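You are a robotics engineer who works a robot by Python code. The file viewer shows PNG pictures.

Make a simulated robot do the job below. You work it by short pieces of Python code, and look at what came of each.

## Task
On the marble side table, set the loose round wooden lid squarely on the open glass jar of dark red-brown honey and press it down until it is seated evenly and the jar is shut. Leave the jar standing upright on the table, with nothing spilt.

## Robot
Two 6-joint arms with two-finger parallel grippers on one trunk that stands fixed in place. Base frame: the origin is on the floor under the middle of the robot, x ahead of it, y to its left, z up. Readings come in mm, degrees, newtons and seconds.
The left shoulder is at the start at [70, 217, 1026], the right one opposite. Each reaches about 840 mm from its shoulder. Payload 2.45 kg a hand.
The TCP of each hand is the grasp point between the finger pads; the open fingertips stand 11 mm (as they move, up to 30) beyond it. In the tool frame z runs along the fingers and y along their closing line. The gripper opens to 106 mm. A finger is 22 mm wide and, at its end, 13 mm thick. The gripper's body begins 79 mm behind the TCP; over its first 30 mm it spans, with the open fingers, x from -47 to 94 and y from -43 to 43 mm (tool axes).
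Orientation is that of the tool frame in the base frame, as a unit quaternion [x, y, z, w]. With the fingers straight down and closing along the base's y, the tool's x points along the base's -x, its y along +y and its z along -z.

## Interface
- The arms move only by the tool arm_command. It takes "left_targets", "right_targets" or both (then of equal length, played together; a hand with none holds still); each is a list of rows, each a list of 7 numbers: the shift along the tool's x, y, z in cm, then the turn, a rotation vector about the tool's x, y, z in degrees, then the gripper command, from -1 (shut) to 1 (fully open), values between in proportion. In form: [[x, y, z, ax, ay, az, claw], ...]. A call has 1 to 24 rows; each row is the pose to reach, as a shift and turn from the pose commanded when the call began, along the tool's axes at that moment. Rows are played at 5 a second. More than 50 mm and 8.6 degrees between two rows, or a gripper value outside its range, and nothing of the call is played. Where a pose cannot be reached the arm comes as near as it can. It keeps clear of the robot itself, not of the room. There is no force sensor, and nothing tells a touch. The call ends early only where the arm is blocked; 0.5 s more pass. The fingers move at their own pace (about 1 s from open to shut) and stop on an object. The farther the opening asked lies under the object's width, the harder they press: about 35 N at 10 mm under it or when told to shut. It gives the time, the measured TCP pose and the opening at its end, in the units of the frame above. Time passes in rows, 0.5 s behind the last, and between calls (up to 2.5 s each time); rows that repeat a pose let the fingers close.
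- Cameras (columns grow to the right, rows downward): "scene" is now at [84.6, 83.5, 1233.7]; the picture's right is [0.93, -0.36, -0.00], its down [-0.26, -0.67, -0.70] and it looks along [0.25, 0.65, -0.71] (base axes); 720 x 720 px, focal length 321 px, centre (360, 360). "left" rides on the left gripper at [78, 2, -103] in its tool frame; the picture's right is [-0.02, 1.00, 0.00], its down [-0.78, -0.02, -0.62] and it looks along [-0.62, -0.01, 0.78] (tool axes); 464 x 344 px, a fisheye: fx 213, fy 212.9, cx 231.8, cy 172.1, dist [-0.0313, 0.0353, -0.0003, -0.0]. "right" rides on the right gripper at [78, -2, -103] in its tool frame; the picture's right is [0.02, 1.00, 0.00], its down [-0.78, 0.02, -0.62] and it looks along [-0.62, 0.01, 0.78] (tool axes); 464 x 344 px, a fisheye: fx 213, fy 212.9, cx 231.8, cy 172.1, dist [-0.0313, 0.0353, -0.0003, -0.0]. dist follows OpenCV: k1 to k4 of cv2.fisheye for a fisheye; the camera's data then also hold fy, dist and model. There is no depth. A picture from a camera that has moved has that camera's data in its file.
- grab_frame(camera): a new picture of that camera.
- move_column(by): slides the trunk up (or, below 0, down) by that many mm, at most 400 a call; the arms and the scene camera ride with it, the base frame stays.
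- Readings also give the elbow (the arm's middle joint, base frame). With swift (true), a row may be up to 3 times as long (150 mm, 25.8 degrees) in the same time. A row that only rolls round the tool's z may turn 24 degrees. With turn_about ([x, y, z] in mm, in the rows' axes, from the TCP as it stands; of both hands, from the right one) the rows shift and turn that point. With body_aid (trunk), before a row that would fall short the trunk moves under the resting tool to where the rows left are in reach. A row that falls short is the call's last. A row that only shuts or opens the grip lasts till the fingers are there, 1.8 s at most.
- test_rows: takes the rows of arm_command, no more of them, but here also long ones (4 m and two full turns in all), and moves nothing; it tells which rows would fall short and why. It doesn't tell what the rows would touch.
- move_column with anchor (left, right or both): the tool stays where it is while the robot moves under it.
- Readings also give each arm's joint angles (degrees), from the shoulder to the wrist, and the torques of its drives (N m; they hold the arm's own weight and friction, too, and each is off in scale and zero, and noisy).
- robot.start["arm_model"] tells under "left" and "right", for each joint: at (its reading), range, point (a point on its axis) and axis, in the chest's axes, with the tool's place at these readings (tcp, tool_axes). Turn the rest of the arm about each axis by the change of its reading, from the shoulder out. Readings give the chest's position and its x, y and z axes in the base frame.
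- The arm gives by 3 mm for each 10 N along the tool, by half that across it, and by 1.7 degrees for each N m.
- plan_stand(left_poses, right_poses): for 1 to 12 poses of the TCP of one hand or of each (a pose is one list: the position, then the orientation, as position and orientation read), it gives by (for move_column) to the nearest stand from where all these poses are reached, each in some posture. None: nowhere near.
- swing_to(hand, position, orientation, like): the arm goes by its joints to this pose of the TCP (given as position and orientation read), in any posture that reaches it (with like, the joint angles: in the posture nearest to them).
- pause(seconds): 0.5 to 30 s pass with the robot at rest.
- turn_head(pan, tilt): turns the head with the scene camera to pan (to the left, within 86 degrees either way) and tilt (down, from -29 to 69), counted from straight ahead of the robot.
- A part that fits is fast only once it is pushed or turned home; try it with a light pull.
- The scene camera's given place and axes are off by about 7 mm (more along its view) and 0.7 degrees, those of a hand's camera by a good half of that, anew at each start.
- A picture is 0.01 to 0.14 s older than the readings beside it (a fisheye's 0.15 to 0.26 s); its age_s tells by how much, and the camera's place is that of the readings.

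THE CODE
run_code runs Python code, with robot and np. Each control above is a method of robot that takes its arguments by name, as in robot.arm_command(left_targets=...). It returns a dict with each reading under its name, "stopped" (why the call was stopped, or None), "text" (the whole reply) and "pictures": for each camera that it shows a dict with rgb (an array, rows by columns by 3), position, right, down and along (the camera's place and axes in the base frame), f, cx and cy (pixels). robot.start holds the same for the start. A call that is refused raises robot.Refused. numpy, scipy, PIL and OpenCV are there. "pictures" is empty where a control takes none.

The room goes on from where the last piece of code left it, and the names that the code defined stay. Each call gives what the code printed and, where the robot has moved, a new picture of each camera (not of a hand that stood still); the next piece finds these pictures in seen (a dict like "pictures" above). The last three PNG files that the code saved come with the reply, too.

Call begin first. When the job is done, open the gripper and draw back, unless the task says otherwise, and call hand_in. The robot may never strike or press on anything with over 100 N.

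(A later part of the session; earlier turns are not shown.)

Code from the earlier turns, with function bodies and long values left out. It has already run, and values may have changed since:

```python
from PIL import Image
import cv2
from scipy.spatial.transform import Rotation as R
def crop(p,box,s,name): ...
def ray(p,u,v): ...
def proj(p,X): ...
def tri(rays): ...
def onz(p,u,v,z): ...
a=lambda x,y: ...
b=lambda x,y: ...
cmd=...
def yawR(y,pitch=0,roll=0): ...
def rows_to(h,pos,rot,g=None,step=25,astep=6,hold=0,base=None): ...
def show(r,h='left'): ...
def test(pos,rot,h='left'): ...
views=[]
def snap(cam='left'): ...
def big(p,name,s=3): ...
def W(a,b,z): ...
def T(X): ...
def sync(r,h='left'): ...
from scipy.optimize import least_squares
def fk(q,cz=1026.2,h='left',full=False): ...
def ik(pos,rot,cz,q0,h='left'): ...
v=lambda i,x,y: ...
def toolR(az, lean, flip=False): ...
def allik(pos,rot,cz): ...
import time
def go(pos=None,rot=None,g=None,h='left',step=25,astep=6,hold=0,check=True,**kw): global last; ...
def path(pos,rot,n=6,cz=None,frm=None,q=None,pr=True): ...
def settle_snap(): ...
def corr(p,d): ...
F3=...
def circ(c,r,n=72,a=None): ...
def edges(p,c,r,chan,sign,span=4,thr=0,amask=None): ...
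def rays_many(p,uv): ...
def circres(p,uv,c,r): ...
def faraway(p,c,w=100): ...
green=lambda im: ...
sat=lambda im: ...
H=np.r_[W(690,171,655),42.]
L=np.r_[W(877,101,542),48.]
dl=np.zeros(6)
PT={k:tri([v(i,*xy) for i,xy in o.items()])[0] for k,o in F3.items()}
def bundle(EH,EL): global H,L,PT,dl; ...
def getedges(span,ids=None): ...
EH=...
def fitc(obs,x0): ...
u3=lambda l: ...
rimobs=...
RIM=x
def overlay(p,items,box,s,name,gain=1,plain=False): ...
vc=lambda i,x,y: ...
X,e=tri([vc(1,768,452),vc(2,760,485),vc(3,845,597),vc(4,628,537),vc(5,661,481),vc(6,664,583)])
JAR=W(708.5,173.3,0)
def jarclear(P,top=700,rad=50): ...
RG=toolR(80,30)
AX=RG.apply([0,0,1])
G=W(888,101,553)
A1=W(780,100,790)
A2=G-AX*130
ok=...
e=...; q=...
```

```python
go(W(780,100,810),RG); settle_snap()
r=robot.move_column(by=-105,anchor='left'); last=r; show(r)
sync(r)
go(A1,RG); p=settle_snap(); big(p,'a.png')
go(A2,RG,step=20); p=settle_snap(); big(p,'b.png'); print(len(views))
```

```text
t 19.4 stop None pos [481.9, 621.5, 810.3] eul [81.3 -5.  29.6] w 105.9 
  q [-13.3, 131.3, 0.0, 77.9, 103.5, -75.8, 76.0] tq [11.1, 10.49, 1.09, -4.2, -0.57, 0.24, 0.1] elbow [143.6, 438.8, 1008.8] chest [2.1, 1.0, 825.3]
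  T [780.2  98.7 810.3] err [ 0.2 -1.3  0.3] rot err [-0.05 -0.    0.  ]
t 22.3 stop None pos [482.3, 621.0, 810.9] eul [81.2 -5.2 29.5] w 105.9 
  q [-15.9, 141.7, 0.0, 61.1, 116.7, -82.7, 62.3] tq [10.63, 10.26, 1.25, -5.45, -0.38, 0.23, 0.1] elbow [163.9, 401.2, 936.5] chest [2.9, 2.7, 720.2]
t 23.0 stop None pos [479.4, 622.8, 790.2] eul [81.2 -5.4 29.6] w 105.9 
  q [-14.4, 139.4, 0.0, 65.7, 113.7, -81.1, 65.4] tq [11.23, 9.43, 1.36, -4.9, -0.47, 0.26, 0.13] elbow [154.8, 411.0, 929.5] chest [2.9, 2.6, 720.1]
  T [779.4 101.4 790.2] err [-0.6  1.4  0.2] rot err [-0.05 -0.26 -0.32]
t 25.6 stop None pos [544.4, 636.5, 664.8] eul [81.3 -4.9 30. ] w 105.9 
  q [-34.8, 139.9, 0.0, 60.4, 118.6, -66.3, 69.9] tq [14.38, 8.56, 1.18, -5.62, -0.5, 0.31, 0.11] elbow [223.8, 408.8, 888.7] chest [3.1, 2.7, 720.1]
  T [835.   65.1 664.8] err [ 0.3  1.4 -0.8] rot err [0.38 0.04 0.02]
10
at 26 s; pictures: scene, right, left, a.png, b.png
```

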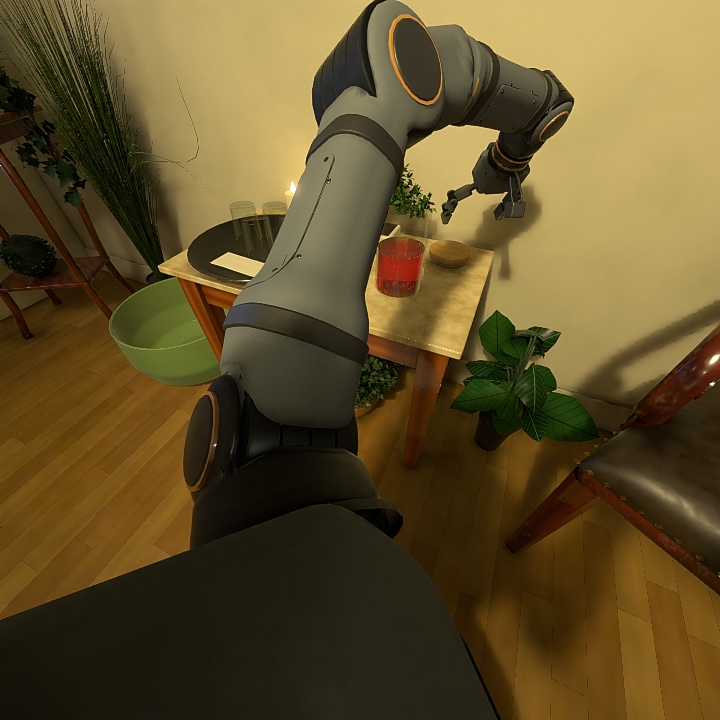

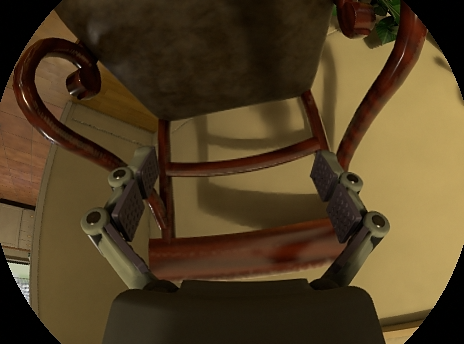

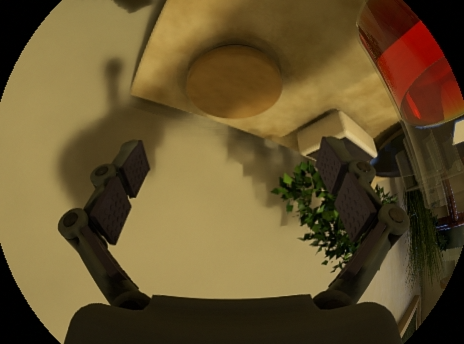

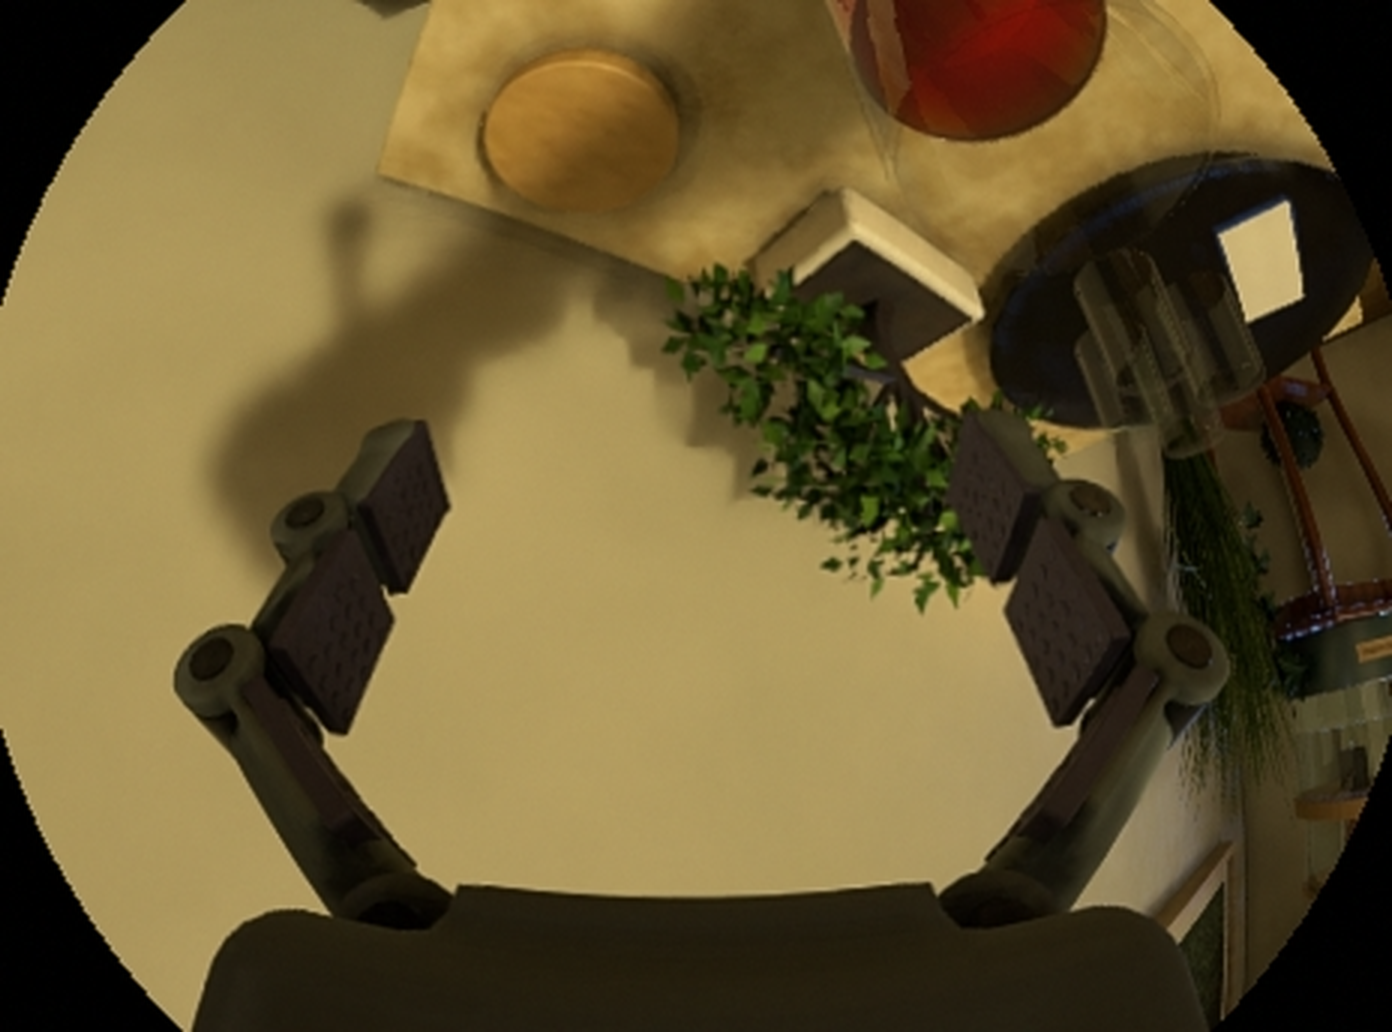

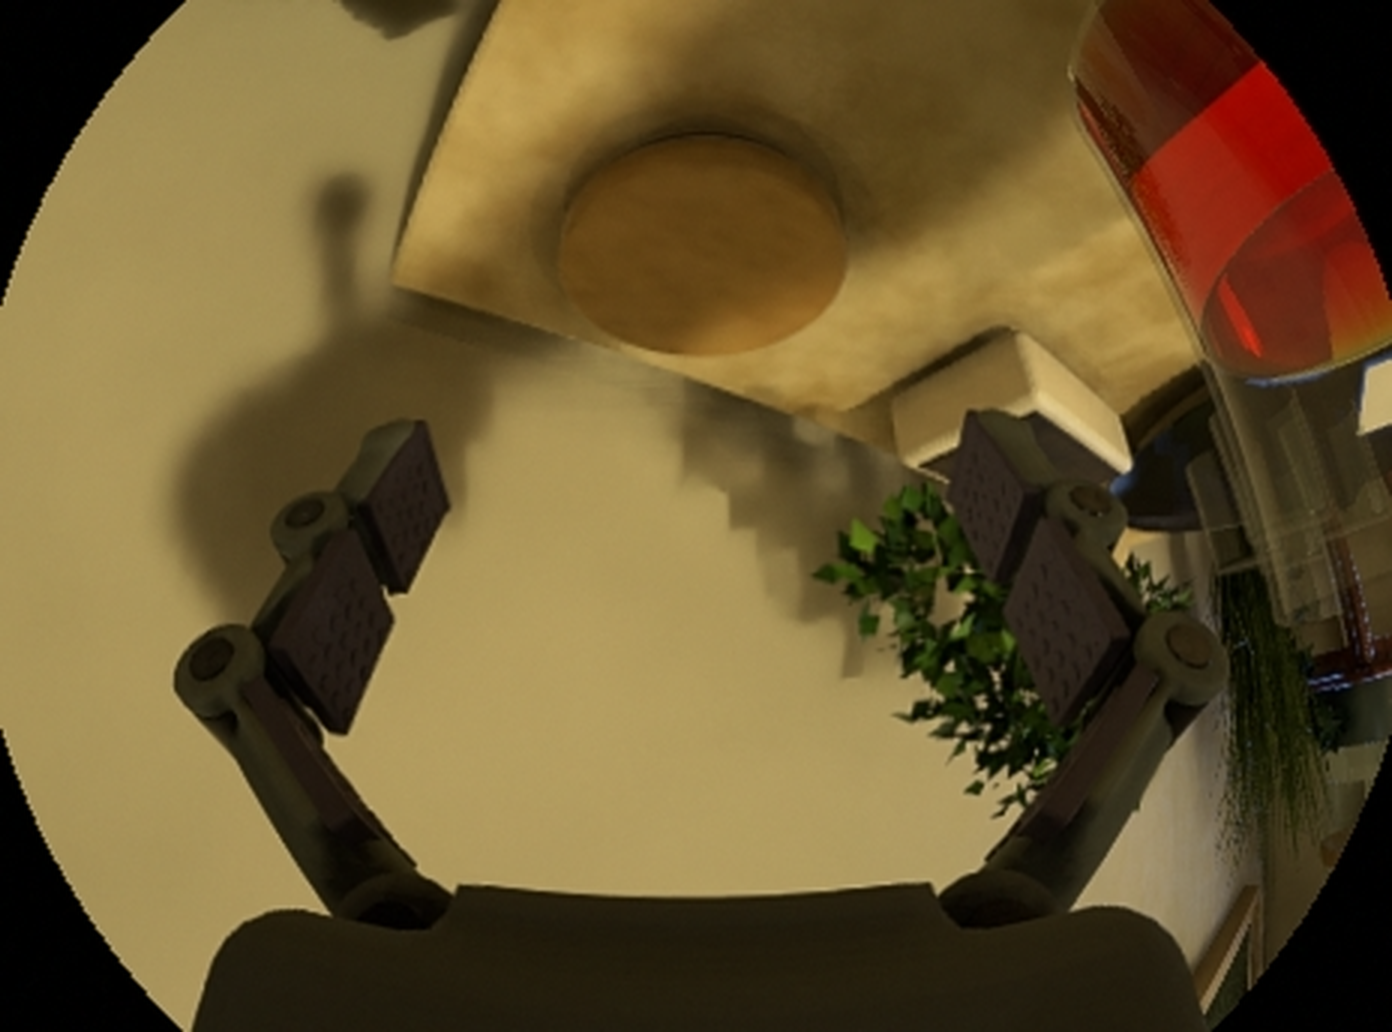

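```python
go(G-AX*55,RG,step=15); p=settle_snap(); big(p,'a.png'); print(len(views))
it=[(circ(RIM[:3],RIM[3],36),(0,255,255)),(circ(H[:3],H[3],36),(0,255,0)),(circ(np.r_[L[:2],553],49.5,36),(0,0,255)),(circ(np.r_[L[:2],539],49.5,36),(255,255,255))]
overlay(corr(views[9],dl),it,(120,20,320,140),6,'b.png',2)
overlay(corr(views[10],dl),it,(120,50,320,190),6,'c.png',2)
```

```text
t 27.7 stop None pos [550.7, 673.4, 599.9] eul [81.3 -5.  29.9] w 105.9 
  q [-45.8, 137.4, 0.0, 53.3, 121.9, -59.3, 66.8] tq [15.42, 7.32, 1.1, -5.87, -0.47, 0.33, 0.16] elbow [246.7, 418.4, 854.7] chest [3.2, 2.9, 720.1]
  T [865.6  86.8 599.9] err [ 0.1  1.5 -0.7] rot err [ 0.28 -0.01 -0.08]
11
at 28 s; pictures: scene, left, a.png, b.png, c.png
```

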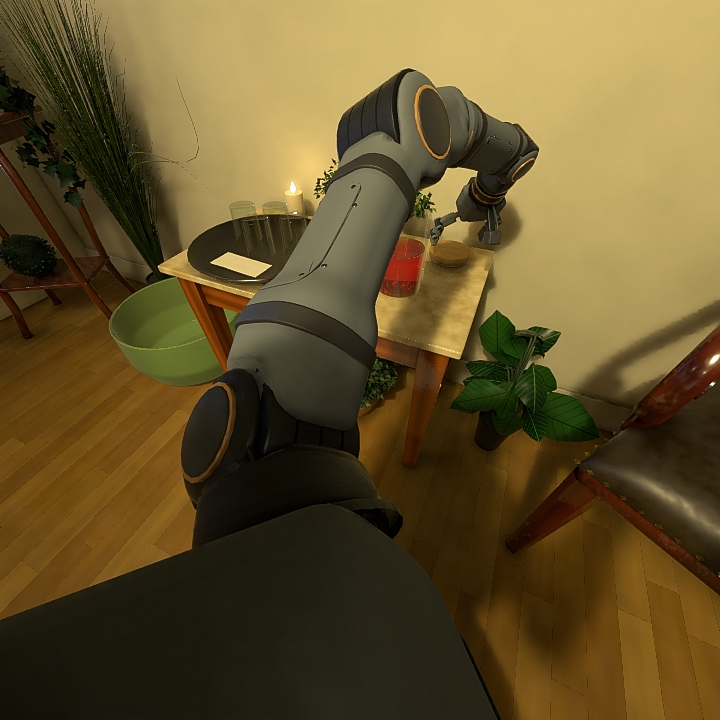

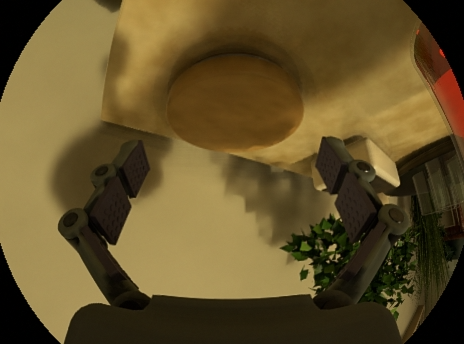

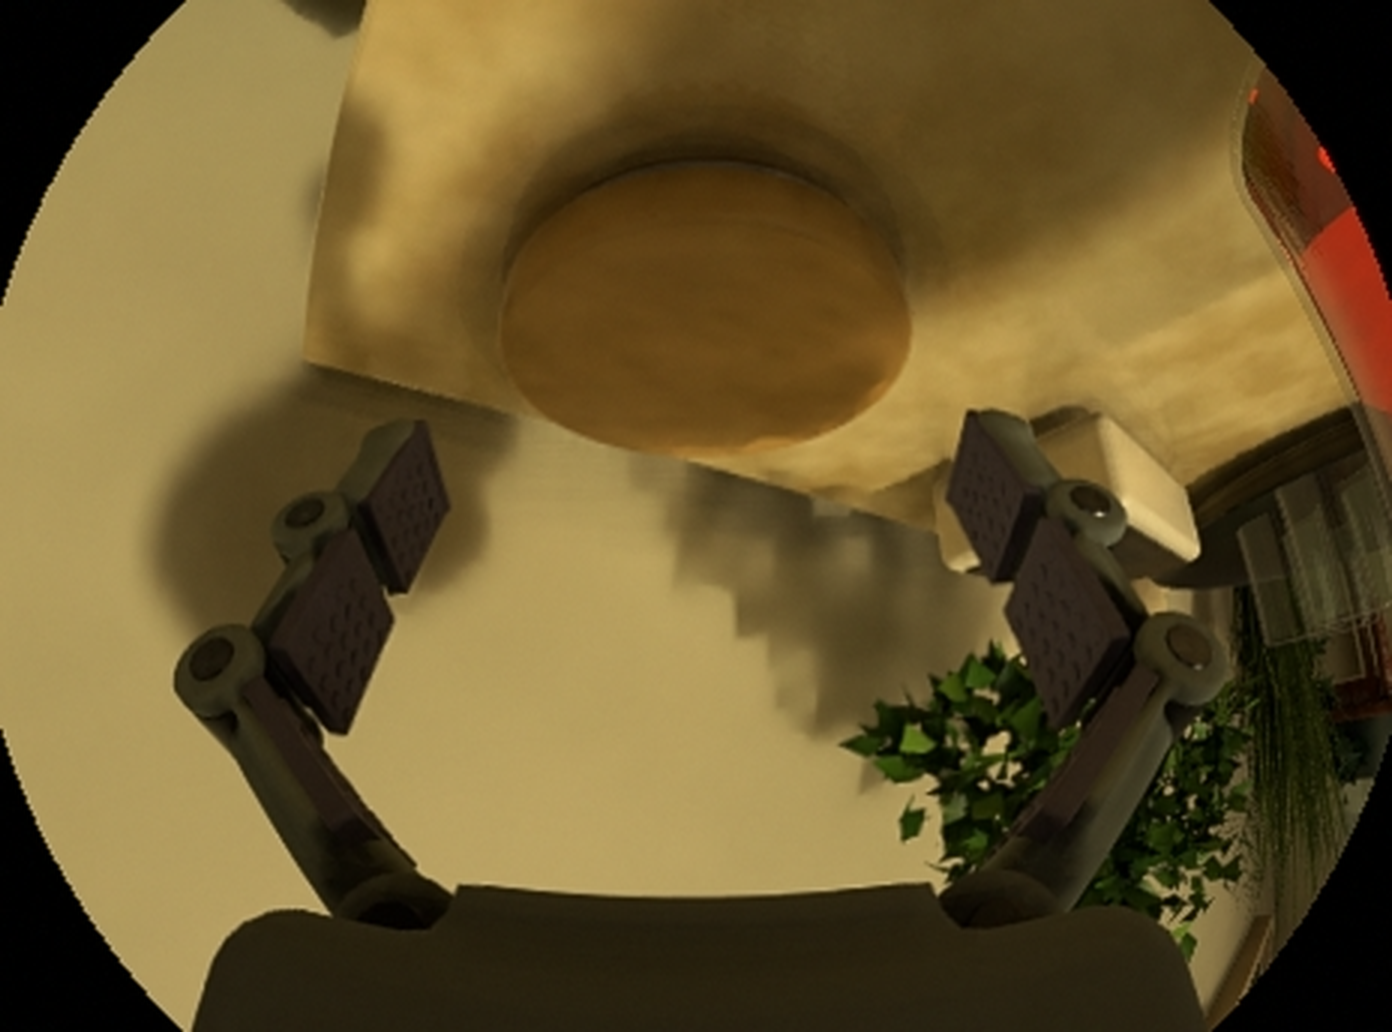

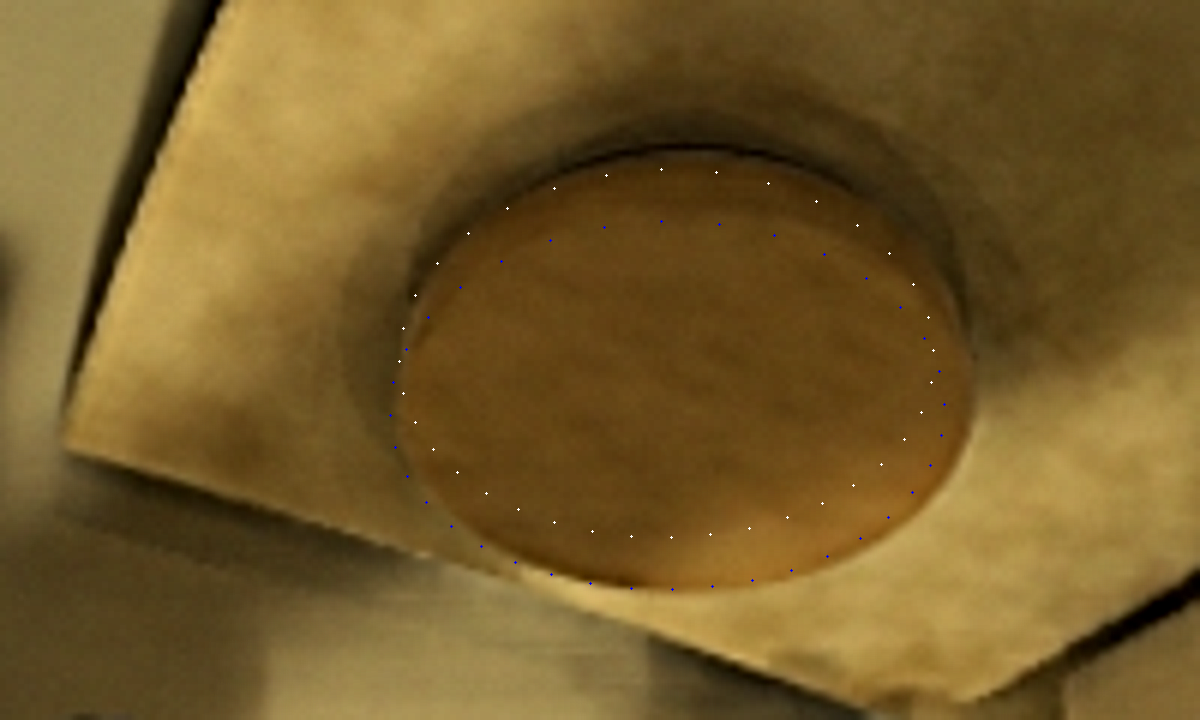

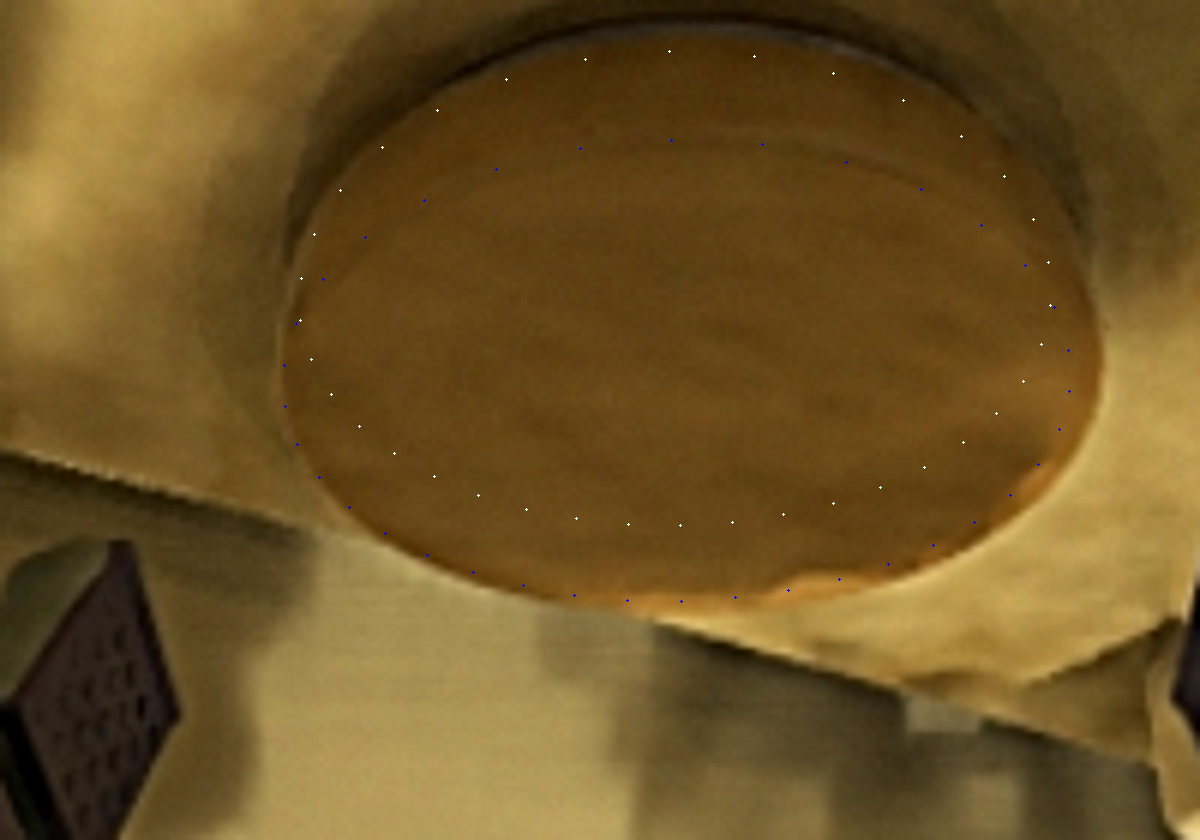

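```python
def zoom(p,box,s,name,gamma=1,grid=10):
    im=np.array(Image.fromarray(p['rgb']).crop(box).resize(((box[2]-box[0])*s,(box[3]-box[1])*s),Image.BICUBIC)).astype(float)
    im=np.ascontiguousarray((255*(im/255)**gamma).astype(np.uint8))
    if grid:
        for u_ in range(-(-box[0]//grid)*grid,box[2],grid):
            x=int((u_-box[0]+.5)*s); cv2.line(im,(x,0),(x,8),(255,255,255),1); cv2.putText(im,str(u_),(x-12,22),0,.4,(255,255,255),1)
        for v_ in range(-(-box[1]//grid)*grid,box[3],grid):
            y=int((v_-box[1]+.5)*s); cv2.line(im,(0,y),(8,y),(255,255,255),1); cv2.putText(im,str(v_),(10,y+4),0,.4,(255,255,255),1)
    Image.fromarray(im).save(name)
zoom(views[8],(90,130,170,210),12,'a.png',.6)
zoom(views[9],(300,130,380,210),12,'b.png',.6)
zoom(views[1],(300,130,380,210),12,'c.png',.7)
```

```text
at 28 s; pictures: a.png, b.png, c.png
```

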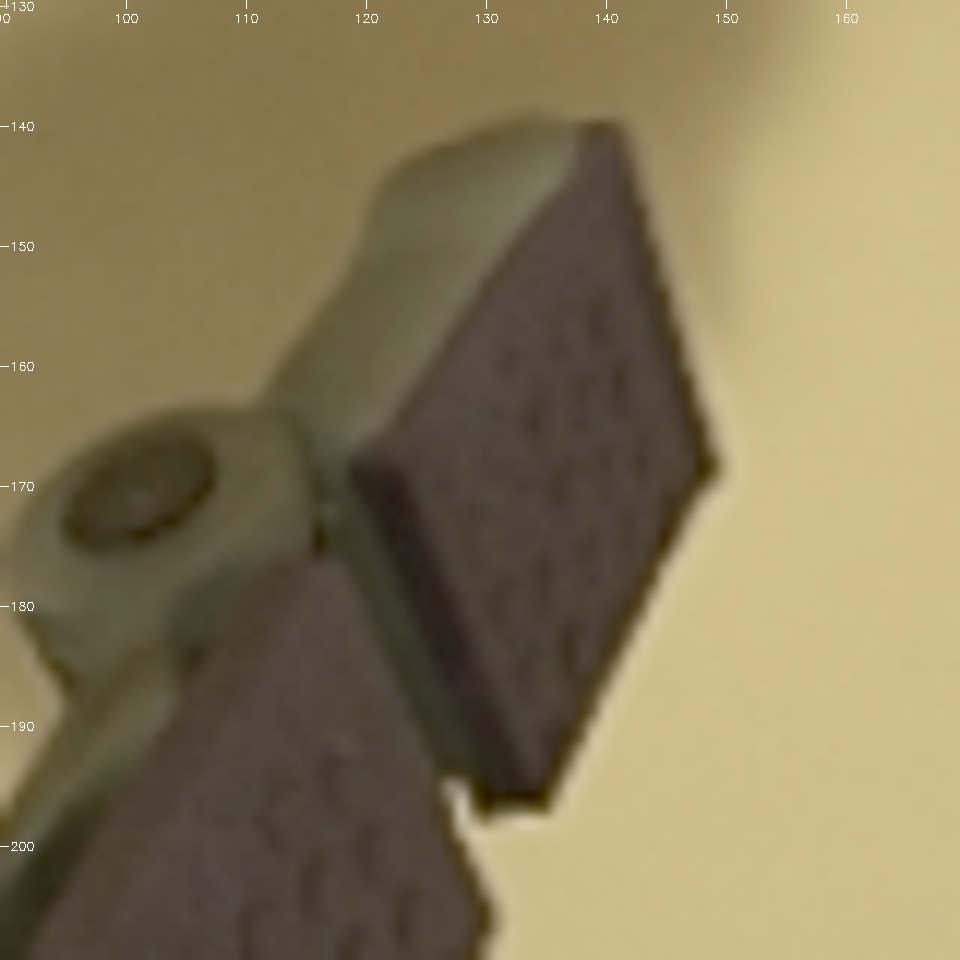

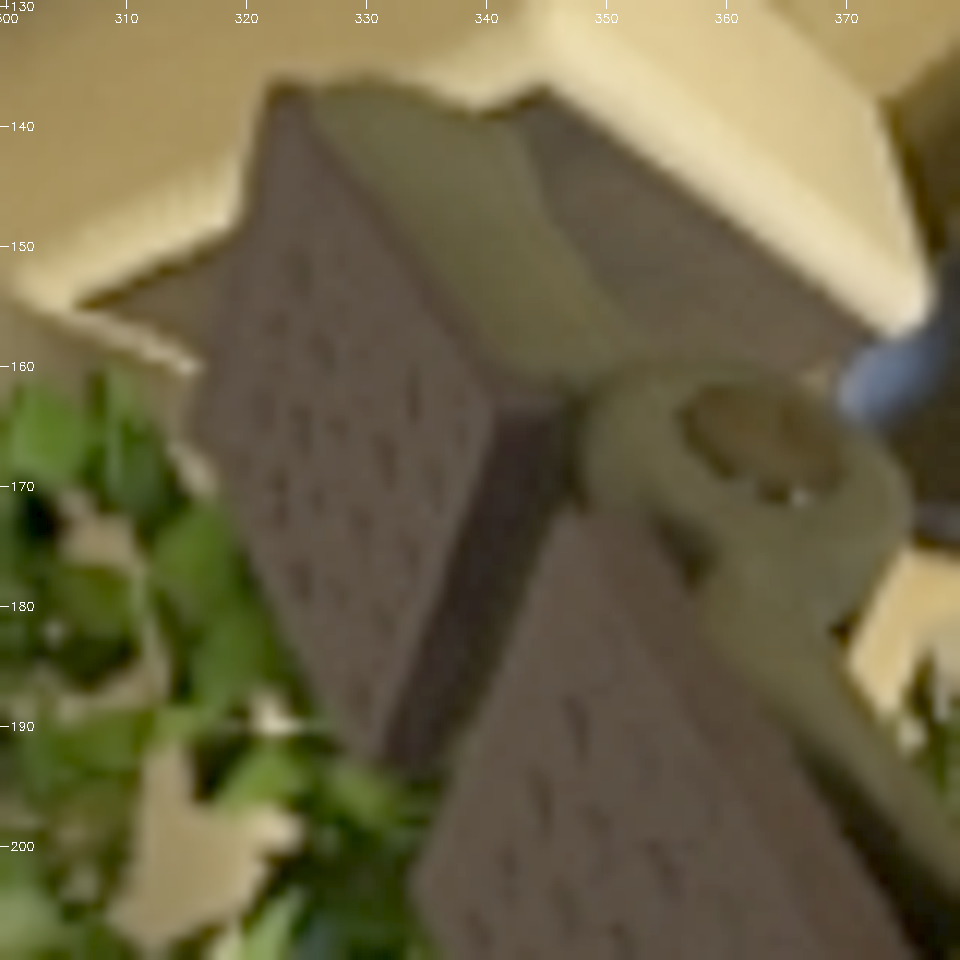

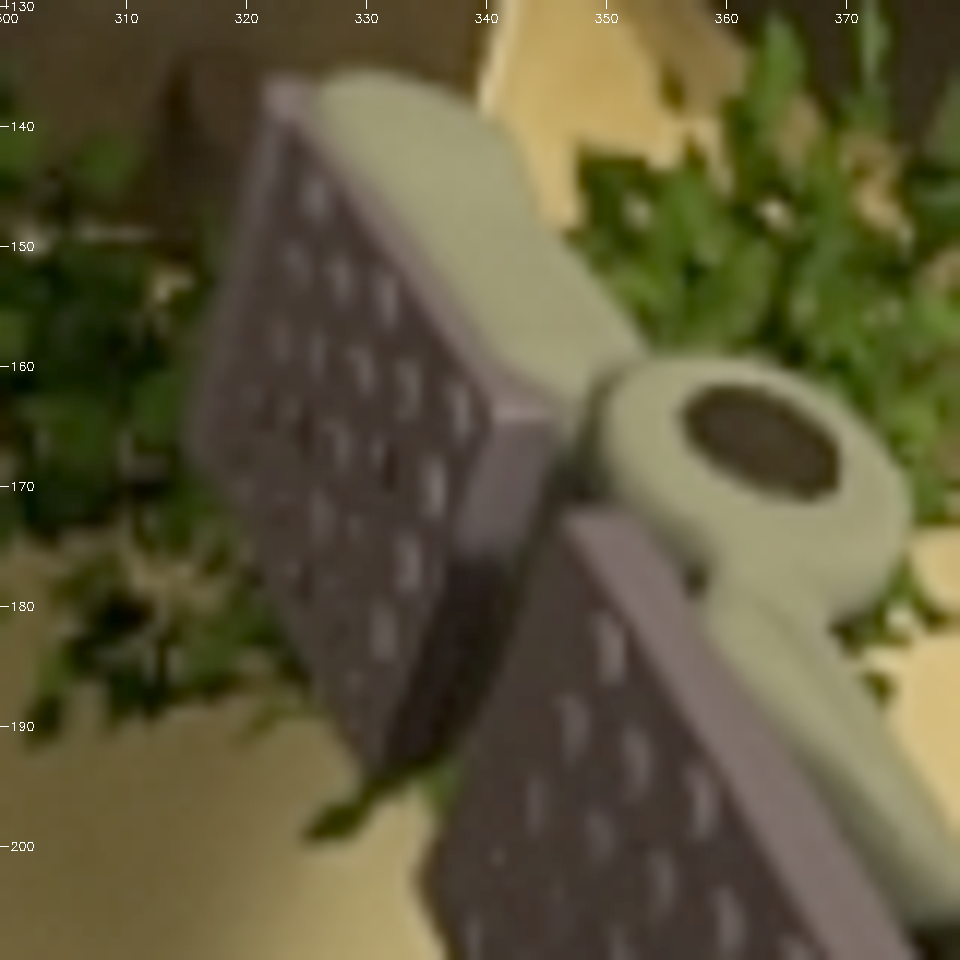

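```python
rr=robot.grab_frame(camera='left'); pp=rr['pictures']['left']
print(rr.keys())
rr2=robot.pause(seconds=.5)
Rt=R.from_quat(rr2['left_orientation']); Pt=np.array(rr2['left_position'])
TC=dict(pp); TC['position']=Rt.inv().apply(pp['position']-Pt)
for k in('right','down','along'): TC[k]=Rt.inv().apply(pp[k])
print(TC['position'],TC['right'],TC['down'],TC['along'])
PADUV=np.array([(141.6,139.6),(149.6,168.5),(135.2,197.2),(123.0,168.0),(321.7,136.3),(314.6,165.3),(330.5,193.8),(340.6,163.8)])
def padpts(g): # half gap, half width, z tip, z base
    return np.array([[sx*g[1],sy*g[0],z] for sy in(-1,1) for sx,z in((1,g[2]),(-1,g[2]),(-1,g[3]),(1,g[3]))])
F3['cfar'].update({8:(378,175),9:(392,285),10:(304,361)})
F3['c1'][8]=(1288,198);F3['c2'][8]=(1304,297);F3['c3'][8]=(1248,323);F3['c4'][8]=(1217,232)
F3['soil1'][8]=(857,238);F3['soil2'][8]=(972,320)
F3['tip']={1:(768,452),2:(760,485),4:(628,537),5:(661,481),6:(664,583),8:(662,350),9:(813,575),10:(838,744)}
PT['tip']=W(872,150,644)
c6=lambda l,o:np.array(l,float)/6-.5+o
LT={10:c6([(280,400),(290,445),(320,487),(380,542),(470,580),(560,603),(680,616),(780,609),(900,577),(1000,527),(1070,463),(1102,390)],(120,50)),
    9:c6([(398,420),(420,482),(470,535),(540,570),(640,590),(760,588),(860,552),(930,497),(968,435)],(120,20)),
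    8:u3([(485,150),(520,195),(575,212),(640,195),(676,150)])}
LB={10:c6([(292,275),(330,190),(400,125),(500,72),(600,45),(700,37),(800,48),(900,80),(1000,145),(1070,230)],(120,50)),
    9:c6([(420,285),(470,228),(560,178),(690,153),(800,175),(890,230),(950,300)],(120,20)),
    8:u3([(500,92),(540,60),(590,50),(640,66),(672,100)])}
GP=np.array([53,10.5,11,-15.]); LZB=538.
def bundle2(EH,LT,LB,extra=None):
    global H,L,dl,PT,GP,LZB
    ks=list(F3)
    def f(x):
        cs=[corr(p,x[:6]) for p in views]; res=[x[:3]/[3,3,6],x[3:6]/.4]
        g=x[14:18]
        res.append((proj(corr(TC,x[:6]),padpts(g))-PADUV).ravel()/.4); res.append([(g[0]-53)/.7,(g[2]-11)/2])
        for j,k in enumerate(ks):
            for i,xy in F3[k].items(): res.append((proj(cs[i],x[19+3*j:22+3*j])[0]-(np.array(xy)/3-.5))/.7)
        for i,e in EH.items():
            if len(e): res.append(circres(cs[i],e,x[6:9],x[9])/1.5)
        for i,e in LT.items(): res.append(circres(cs[i],e,x[10:13],x[13]-.5)/.8)
        for i,e in LB.items(): res.append(circres(cs[i],e,np.r_[x[10:12],x[18]],x[13]-.3)/.8)
        return np.concatenate(res)
    s=least_squares(f,np.r_[dl,H,L,GP,LZB,np.concatenate([PT[k] for k in ks])],loss='soft_l1')
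    x=s.x;dl=x[:6];H=x[6:10];L=x[10:14];GP=x[14:18];LZB=x[18];PT={k:x[19+3*j:22+3*j] for j,k in enumerate(ks)}
    print(dl.round(2),'H',T(H[:3]),H[3].round(1),'L',T(L[:3]),L[3].round(1),LZB.round(1),'pad',GP.round(1),np.sqrt(np.mean(s.fun**2)))
    return s
LT.update({5:u3([(524,410),(545,460),(598,480),(650,458),(667,415)]),6:u3([(530,517),(552,565),(603,583),(655,560),(673,518)]),4:u3([(505,430),(528,475),(580,492),(630,470),(644,432)])})
for i in (7,8):
    c=corr(views[i],dl); EH[i]=edges(c,H[:3],H[3],green,1,4,5,faraway(c,H,70))
s=bundle2(EH,LT,LB)
print({k:T(x) for k,x in PT.items()})
print((proj(corr(TC,dl),padpts(GP))-PADUV).round(1).T)
for i in LT: print(i,circres(corr(views[i],dl),LT[i],L[:3],L[3]-.5).round(1))
for i in LB: print(i,circres(corr(views[i],dl),LB[i],np.r_[L[:2],LZB],L[3]-.3).round(1))
for k in F3: print(k,{i:tuple((proj(corr(views[i],dl),PT[k])[0]-(np.array(xy)/3-.5)).round(1).tolist()) for i,xy in F3[k].items()})
print('lid in tool',Rt.inv().apply(L[:3]-Pt))
```

```text
dict_keys(['stopped', 'text', 'taken', 'pictures'])
[ 7.72776370e+01  6.11958921e-02 -1.03133036e+02] [-2.16308923e-02  9.99776181e-01 -1.78139297e-04] [-0.78273697 -0.01710008 -0.62211705] [-0.62196624 -0.0133173   0.78289127]
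[ 1.92 -0.43 11.9  -0.71 -0.06 -0.15] H [708.5 173.8 627.7] 46.8 L [881.4 100.5 558.3] 50.1 544.2 pad [ 55.   10.8  12.1 -15.8] 1.7891179651338585
{'cfar': array([971.2,   3.5, 532.7]), 'cnear': array([558.2,  -3.5, 523.4]), 'c1': array([604. , 481.2, 532.7]), 'c2': array([613.8, 618.7, 535.5]), 'c3': array([673.1, 616.3, 536.4]), 'c4': array([664.8, 479.8, 529.8]), 'soil1': array([838.5, 247.4, 583.8]), 'soil2': array([841.2, 364. , 578.7]), 'tip': array([878. , 149.7, 647. ])}
[[-0.6 -0.4  0.5  0.3  0.6  0.8 -1.4 -0.4]
 [-0.2 -1.1  0.2 -0.4  0.1 -0.3  1.2  0.6]]
10 [-0.1  0.3 -0.3  0.7 -0.2  0.1  1.2  1.  -0.6 -1.1 -0.5  0.3]
9 [-0.8 -0.9 -0.6 -0.6 -0.8  0.5  0.1  0.   1.1]
8 [-0.3 -0.4 -0.3 -1.1  0.3]
5 [-1.2  0.1  0.7 -0.   0.3]
6 [-0.   1.3  0.7 -0.7  0.4]
4 [ 0.2  0.9  0.2 -0.5  0. ]
10 [ 0.7  0.4 -0.1 -0.1  0.   0.1 -0.1 -0.5 -1.1  0.1]
9 [ 0.2  0.1  0.2  1.3  0.7 -0.2  0.9]
8 [-1.2 -1.4 -0.2  0.2  0.5]
cfar {1: (-0.5, 0.2), 2: (-0.9, 0.8), 3: (-0.1, 0.6), 4: (-2.4, -1.2), 5: (-0.4, 0.2), 6: (1.0, -0.6), 0: (-1.0, -0.1), 8: (-0.2, -0.1), 9: (0.4, 0.3), 10: (1.6, -0.1)}
cnear {2: (-1.7, -0.2), 3: (0.1, 0.3), 6: (0.5, -0.0)}
c1 {1: (0.1, -0.1), 2: (0.4, 0.0), 3: (-0.2, 2.1), 4: (0.3, -0.8), 5: (-0.5, -0.2), 6: (0.2, 0.2), 8: (-0.1, -0.1)}
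c2 {1: (0.2, 0.1), 2: (0.5, 0.2), 3: (0.0, 2.2), 4: (0.3, -0.2), 5: (-0.5, -0.1), 6: (-0.1, -0.3), 8: (-0.1, -0.4)}
c3 {1: (-0.1, -0.3), 2: (0.7, 0.1), 3: (-0.1, 2.1), 4: (1.1, -0.5), 5: (-0.8, 0.2), 6: (-0.1, 0.1), 8: (-0.0, -0.2)}
c4 {1: (-0.0, 0.6), 2: (0.4, 0.3), 3: (-0.1, 1.9), 4: (0.2, -1.2), 5: (-0.3, -0.2), 6: (0.2, -0.1), 8: (0.1, -0.5)}
soil1 {0: (0.1, 0.2), 1: (0.2, -0.4), 2: (0.2, 0.2), 4: (-0.5, -0.5), 5: (-0.1, -0.6), 6: (0.2, -0.1), 8: (-0.3, 0.8)}
soil2 {0: (0.6, 0.0), 1: (0.1, 0.7), 2: (0.1, 0.2), 4: (1.0, -0.2), 5: (-1.3, -0.3), 8: (-0.0, -0.3)}
tip {1: (-0.4, 3.4), 2: (-0.3, 3.2), 4: (-0.2, 1.5), 5: (-0.6, 3.8), 6: (0.3, 3.7), 8: (-1.1, -17.6), 9: (7.4, -11.0), 10: (15.6, -0.1)}
lid in tool [ 2.88299348  2.2210661  46.75565079]
at 29 s; pictures: scene
```

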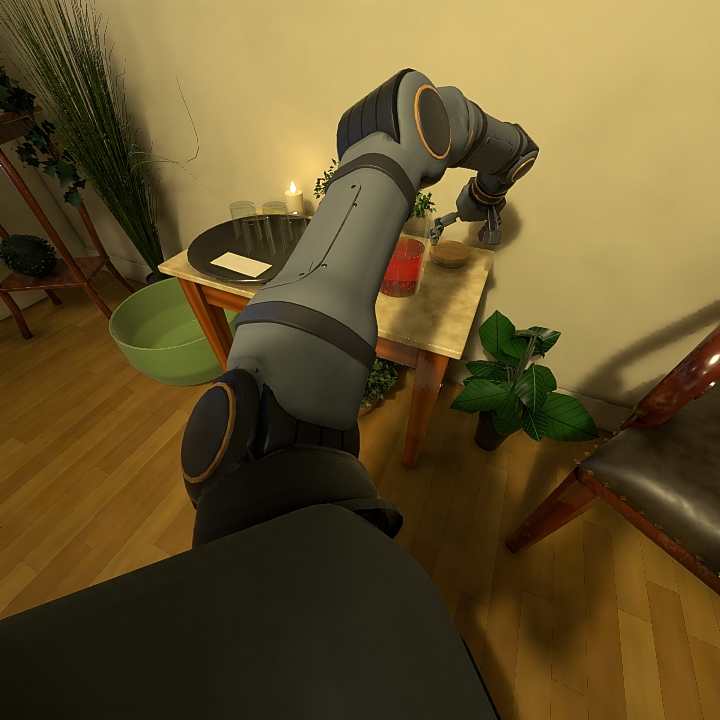

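```python
del F3['tip']
TC['position']=np.array([78,1.7,-103.])
DV={}
def bundle3(EH,LT,LB,ER={}):
    global H,L,dl,PT,GP,LZB,DV,RIM
    ks=list(F3); nv=len(views); n0=21+3*len(ks)
    def f(x):
        dv=x[n0:].reshape(nv,6)
        cs=[corr(p,x[:6]+dv[i]) for i,p in enumerate(views)]; res=[x[:3]/[3,3,6],x[3:6]/.4,(dv/[.8,.8,.8,.2,.2,.2]).ravel()]
        g=x[14:18]
        res.append((proj(corr(TC,x[:6]),padpts(g))-PADUV).ravel()/.5); res.append([(g[0]-53)/1.5,(g[2]-11)/2])
        for j,k in enumerate(ks):
            for i,xy in F3[k].items(): res.append((proj(cs[i],x[21+3*j:24+3*j])[0]-(np.array(xy)/3-.5))/.4)
        for i,e in EH.items():
            if len(e): res.append(circres(cs[i],e,x[6:9],x[9])/.9)
        for i,e in LT.items(): res.append(circres(cs[i],e,x[10:13],x[13]-.5)/.7)
        for i,e in LB.items(): res.append(circres(cs[i],e,np.r_[x[10:12],x[18]],x[13]-.3)/.7)
        for i,e in ER.items(): res.append(circres(cs[i],e,np.r_[x[6:8],x[19]],x[20])/1.)
        return np.concatenate(res)
    s=least_squares(f,np.r_[dl,H,L,GP,LZB,RIM[2:],np.concatenate([PT[k] for k in ks]),np.concatenate([DV.get(i,np.zeros(6)) for i in range(nv)])],loss='soft_l1',x_scale='jac',max_nfev=25)
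    x=s.x;dl=x[:6];H=x[6:10];L=x[10:14];GP=x[14:18];LZB=x[18];RIM=np.r_[H[:2],x[19:21]];PT={k:x[21+3*j:24+3*j] for j,k in enumerate(ks)}
    DV=dict(enumerate(x[n0:].reshape(nv,6)))
    print(dl.round(2),'H',T(H[:3]),H[3].round(1),'L',T(L[:3]),L[3].round(1),LZB.round(1),'rim',RIM[2:].round(1),'pad',GP.round(1),np.sqrt(np.mean(s.fun**2)))
    return s
t0=time.time(); s=bundle3(EH,LT,LB,rimobs); print(time.time()-t0)
print({k:T(x) for k,x in PT.items()})
for i in DV: print(i,DV[i].round(2))
print((proj(corr(TC,dl),padpts(GP))-PADUV).round(1).T)
def intool(X,cw):
    ct=corr(TC,dl); Mw=np.array([cw['right'],cw['down'],cw['along']]); Mt=np.array([ct['right'],ct['down'],ct['along']])
    return Mt.T@(Mw@(X-cw['position']))+ct['position']
print('lid in tool',intool(L[:3],corr(views[10],dl+DV[10])), 'via cmd',cmd['left'][1].inv().apply(L[:3]-cmd['left'][0]))
```

```text
[ 0.19  1.75 12.59 -0.34 -0.03  0.08] H [708.6 172.3 629.6] 46.6 L [880.1  99.2 560.5] 49.4 547.4 rim [696.7  48.9] pad [ 54.4  10.6  10.8 -16.9] 0.5502367841458107
18.61913514137268
{'cfar': array([968.2,   3. , 535.4]), 'cnear': array([559.7,  -1.1, 530.2]), 'c1': array([605.5, 477.3, 537.8]), 'c2': array([615.5, 614.2, 540.1]), 'c3': array([674.4, 612.1, 540.3]), 'c4': array([665.8, 475.2, 535. ]), 'soil1': array([838.1, 245. , 585.5]), 'soil2': array([841.8, 362. , 579.7])}
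0 [ 0.08  0.05 -0.23  0.03 -0.11  0.2 ]
1 [-0.09  0.33  0.04 -0.13 -0.05 -0.06]
2 [-0.24  0.9  -1.   -0.14 -0.03 -0.06]
3 [ 0.57  0.31  0.25 -0.27  0.01  0.43]
4 [-0.12 -0.07 -0.75  0.1   0.09  0.02]
5 [-0.18 -0.27  0.31 -0.02 -0.19 -0.08]
6 [-0.1  -0.56  0.72 -0.04  0.05  0.01]
7 [-0.2  -0.31 -0.1   0.09 -0.03 -0.08]
8 [-0.4   0.04  0.02  0.01 -0.03 -0.01]
9 [ 0.2  -0.11  0.99  0.03  0.05 -0.01]
10 [ 0.77 -0.12 -0.33  0.04  0.23 -0.02]
[[-0.6 -0.4  0.5  0.4  0.5  0.8 -1.  -0.3]
 [ 0.2 -0.9  0.5 -0.1 -0.2 -0.8  0.6  0. ]]
lid in tool [ 3.75395143  2.19899154 44.20252798] via cmd [ 2.78702806  3.09690157 44.78188305]
at 29 s; pictures: none, as the robot has not moved
```

```python
G=cmd['left'][0]+RG.apply([3.3,2.2,44.3]); print(T(G))
go(G-AX*24,RG,step=10); p=settle_snap()
it=[(circ(L[:3],L[3],36),(0,0,255)),(circ(np.r_[L[:2],LZB],L[3],36),(255,255,255))]
overlay(corr(p,dl),it,(110,60,350,220),5,'a.png',2)
```

```text
[880.   98.1 560.6]
t 29.6 stop None pos [550.0, 681.1, 581.8] eul [81.4 -4.9 29.8] w 105.9 
  q [-47.9, 136.6, 0.0, 52.8, 122.0, -57.2, 66.9] tq [14.76, 7.1, 1.28, -6.05, -0.45, 0.31, 0.14] elbow [250.9, 421.0, 841.3] chest [3.2, 2.9, 720.1]
  T [870.5  92.7 581.8] err [0.3 1.5 0.4] rot err [0.21 0.03 0.1 ]
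at 30 s; pictures: scene, left, a.png
```

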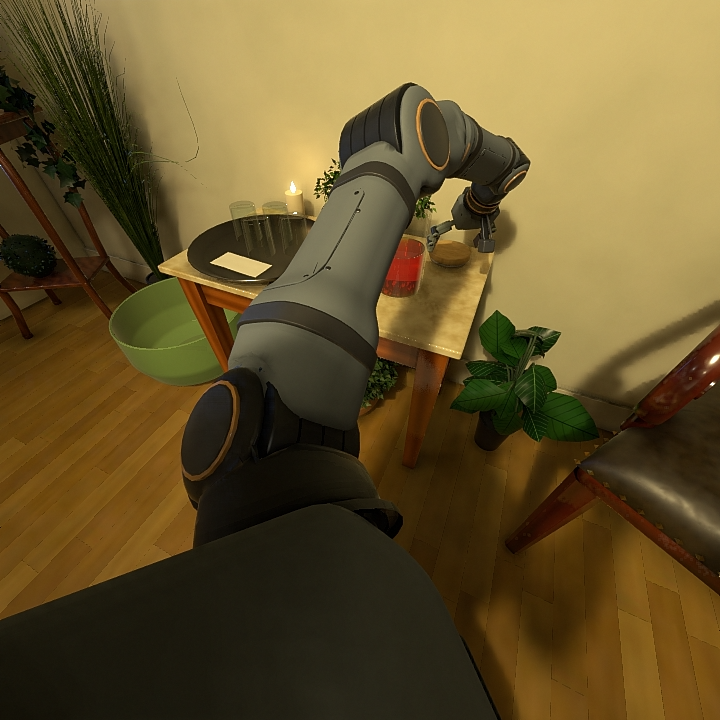

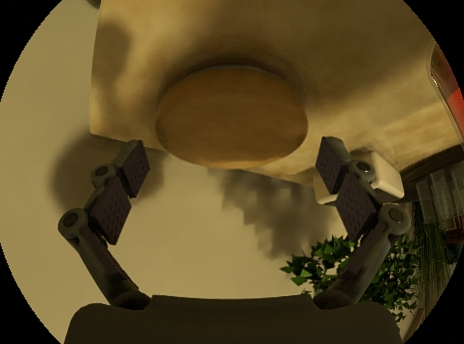

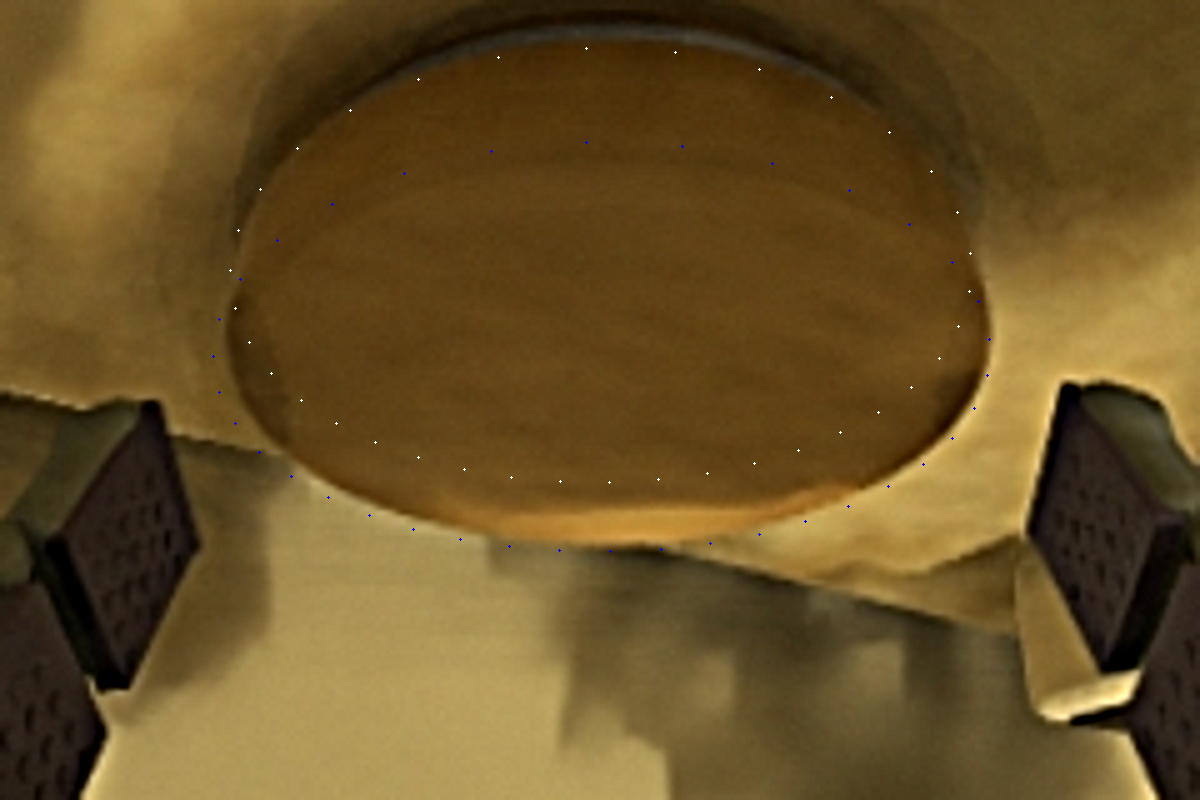

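```python
G=G+RG.apply([0,-.3,0])
go(G,RG,step=6); p=settle_snap()
overlay(corr(p,dl),it,(110,60,350,220),5,'a.png',2)
```

```text
t 31.6 stop None pos [552.4, 693.0, 560.4] eul [81.3 -5.  29.9] w 105.9 
  q [-53.5, 136.6, 0.0, 48.2, 125.9, -55.1, 64.3] tq [15.8, 6.29, 1.19, -6.12, -0.47, 0.31, 0.17] elbow [264.0, 422.3, 825.1] chest [3.2, 2.9, 720.1]
  T [880.6  99.4 560.4] err [ 0.4  1.6 -0.2] rot err [ 0.28 -0.01 -0.08]
at 32 s; pictures: scene, left, a.png
```

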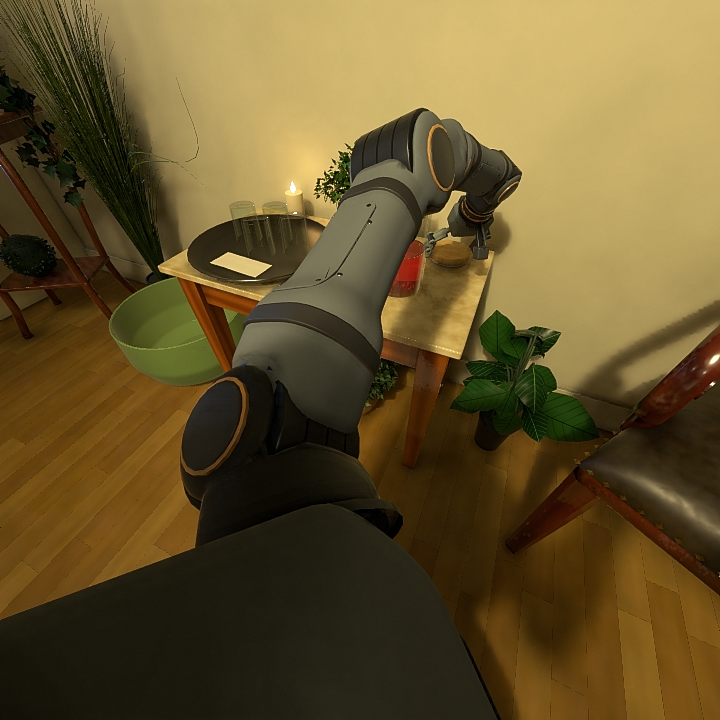

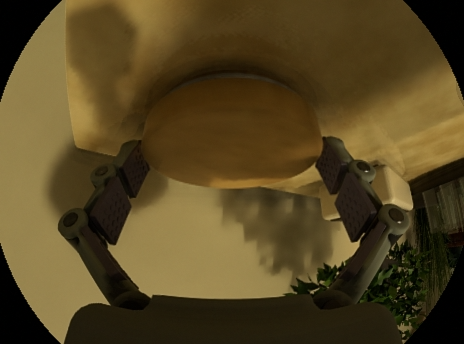

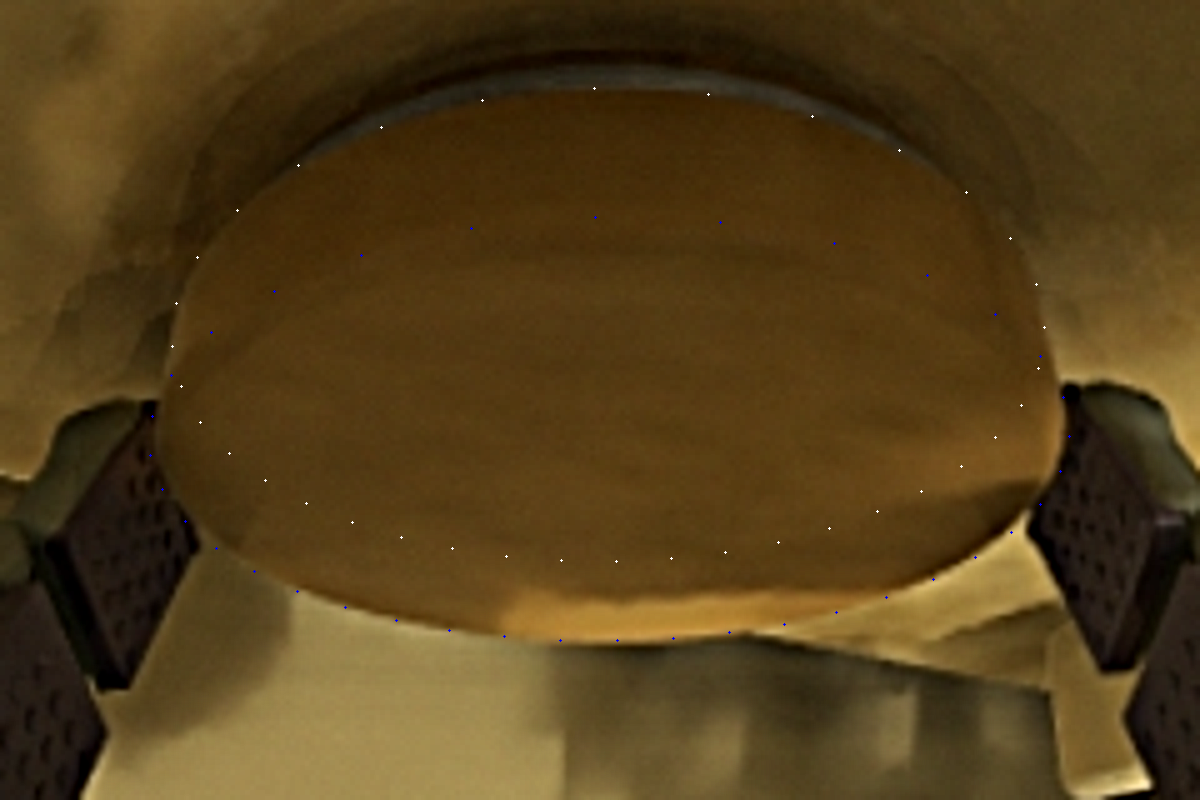

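```python
go(G-AX*4,RG,step=6)
go(g=0.75,hold=3)
go(g=0.6,hold=3)
p=settle_snap(); zoom(p,(110,60,350,220),5,'a.png',.7)
```

```text
t 32.7 stop None pos [552.6, 691.4, 562.3] eul [81.4 -4.9 29.8] w 105.9 
  q [-52.7, 136.6, 0.0, 48.8, 125.4, -55.5, 64.6] tq [15.54, 7.06, 1.22, -6.27, -0.37, 0.2, 0.11] elbow [259.4, 417.5, 827.7] chest [3.1, 2.8, 720.1]
  T [879.6  98.1 562.3] err [ 1.1  1.4 -1.8] rot err [0.21 0.03 0.1 ]
t 34.1 stop None pos [552.4, 691.7, 562.6] eul [81.2 -4.9 29.8] w 98.0 
  q [-52.8, 136.7, 0.0, 48.5, 125.6, -55.7, 64.3] tq [15.16, 6.74, 1.26, -6.34, -0.31, 0.39, 0.15] elbow [259.4, 417.5, 827.7] chest [3.1, 2.8, 720.1]
  T [879.7  98.5 562.6] err [ 1.2  1.8 -1.5] rot err [ 0.21  0.07 -0.06]
t 35.5 stop None pos [552.8, 691.1, 562.6] eul [81.  -4.8 29.8] w 98.0 
  q [-53.0, 136.8, 0.0, 48.3, 125.8, -55.8, 64.2] tq [14.08, 5.83, 1.27, -5.76, -0.21, 0.07, 0.19] elbow [260.5, 422.4, 827.8] chest [3.1, 2.6, 720.1]
  T [879.6  97.8 562.6] err [ 1.   1.1 -1.5] rot err [ 0.23  0.27 -0.17]
at 36 s; pictures: scene, left, a.png
```

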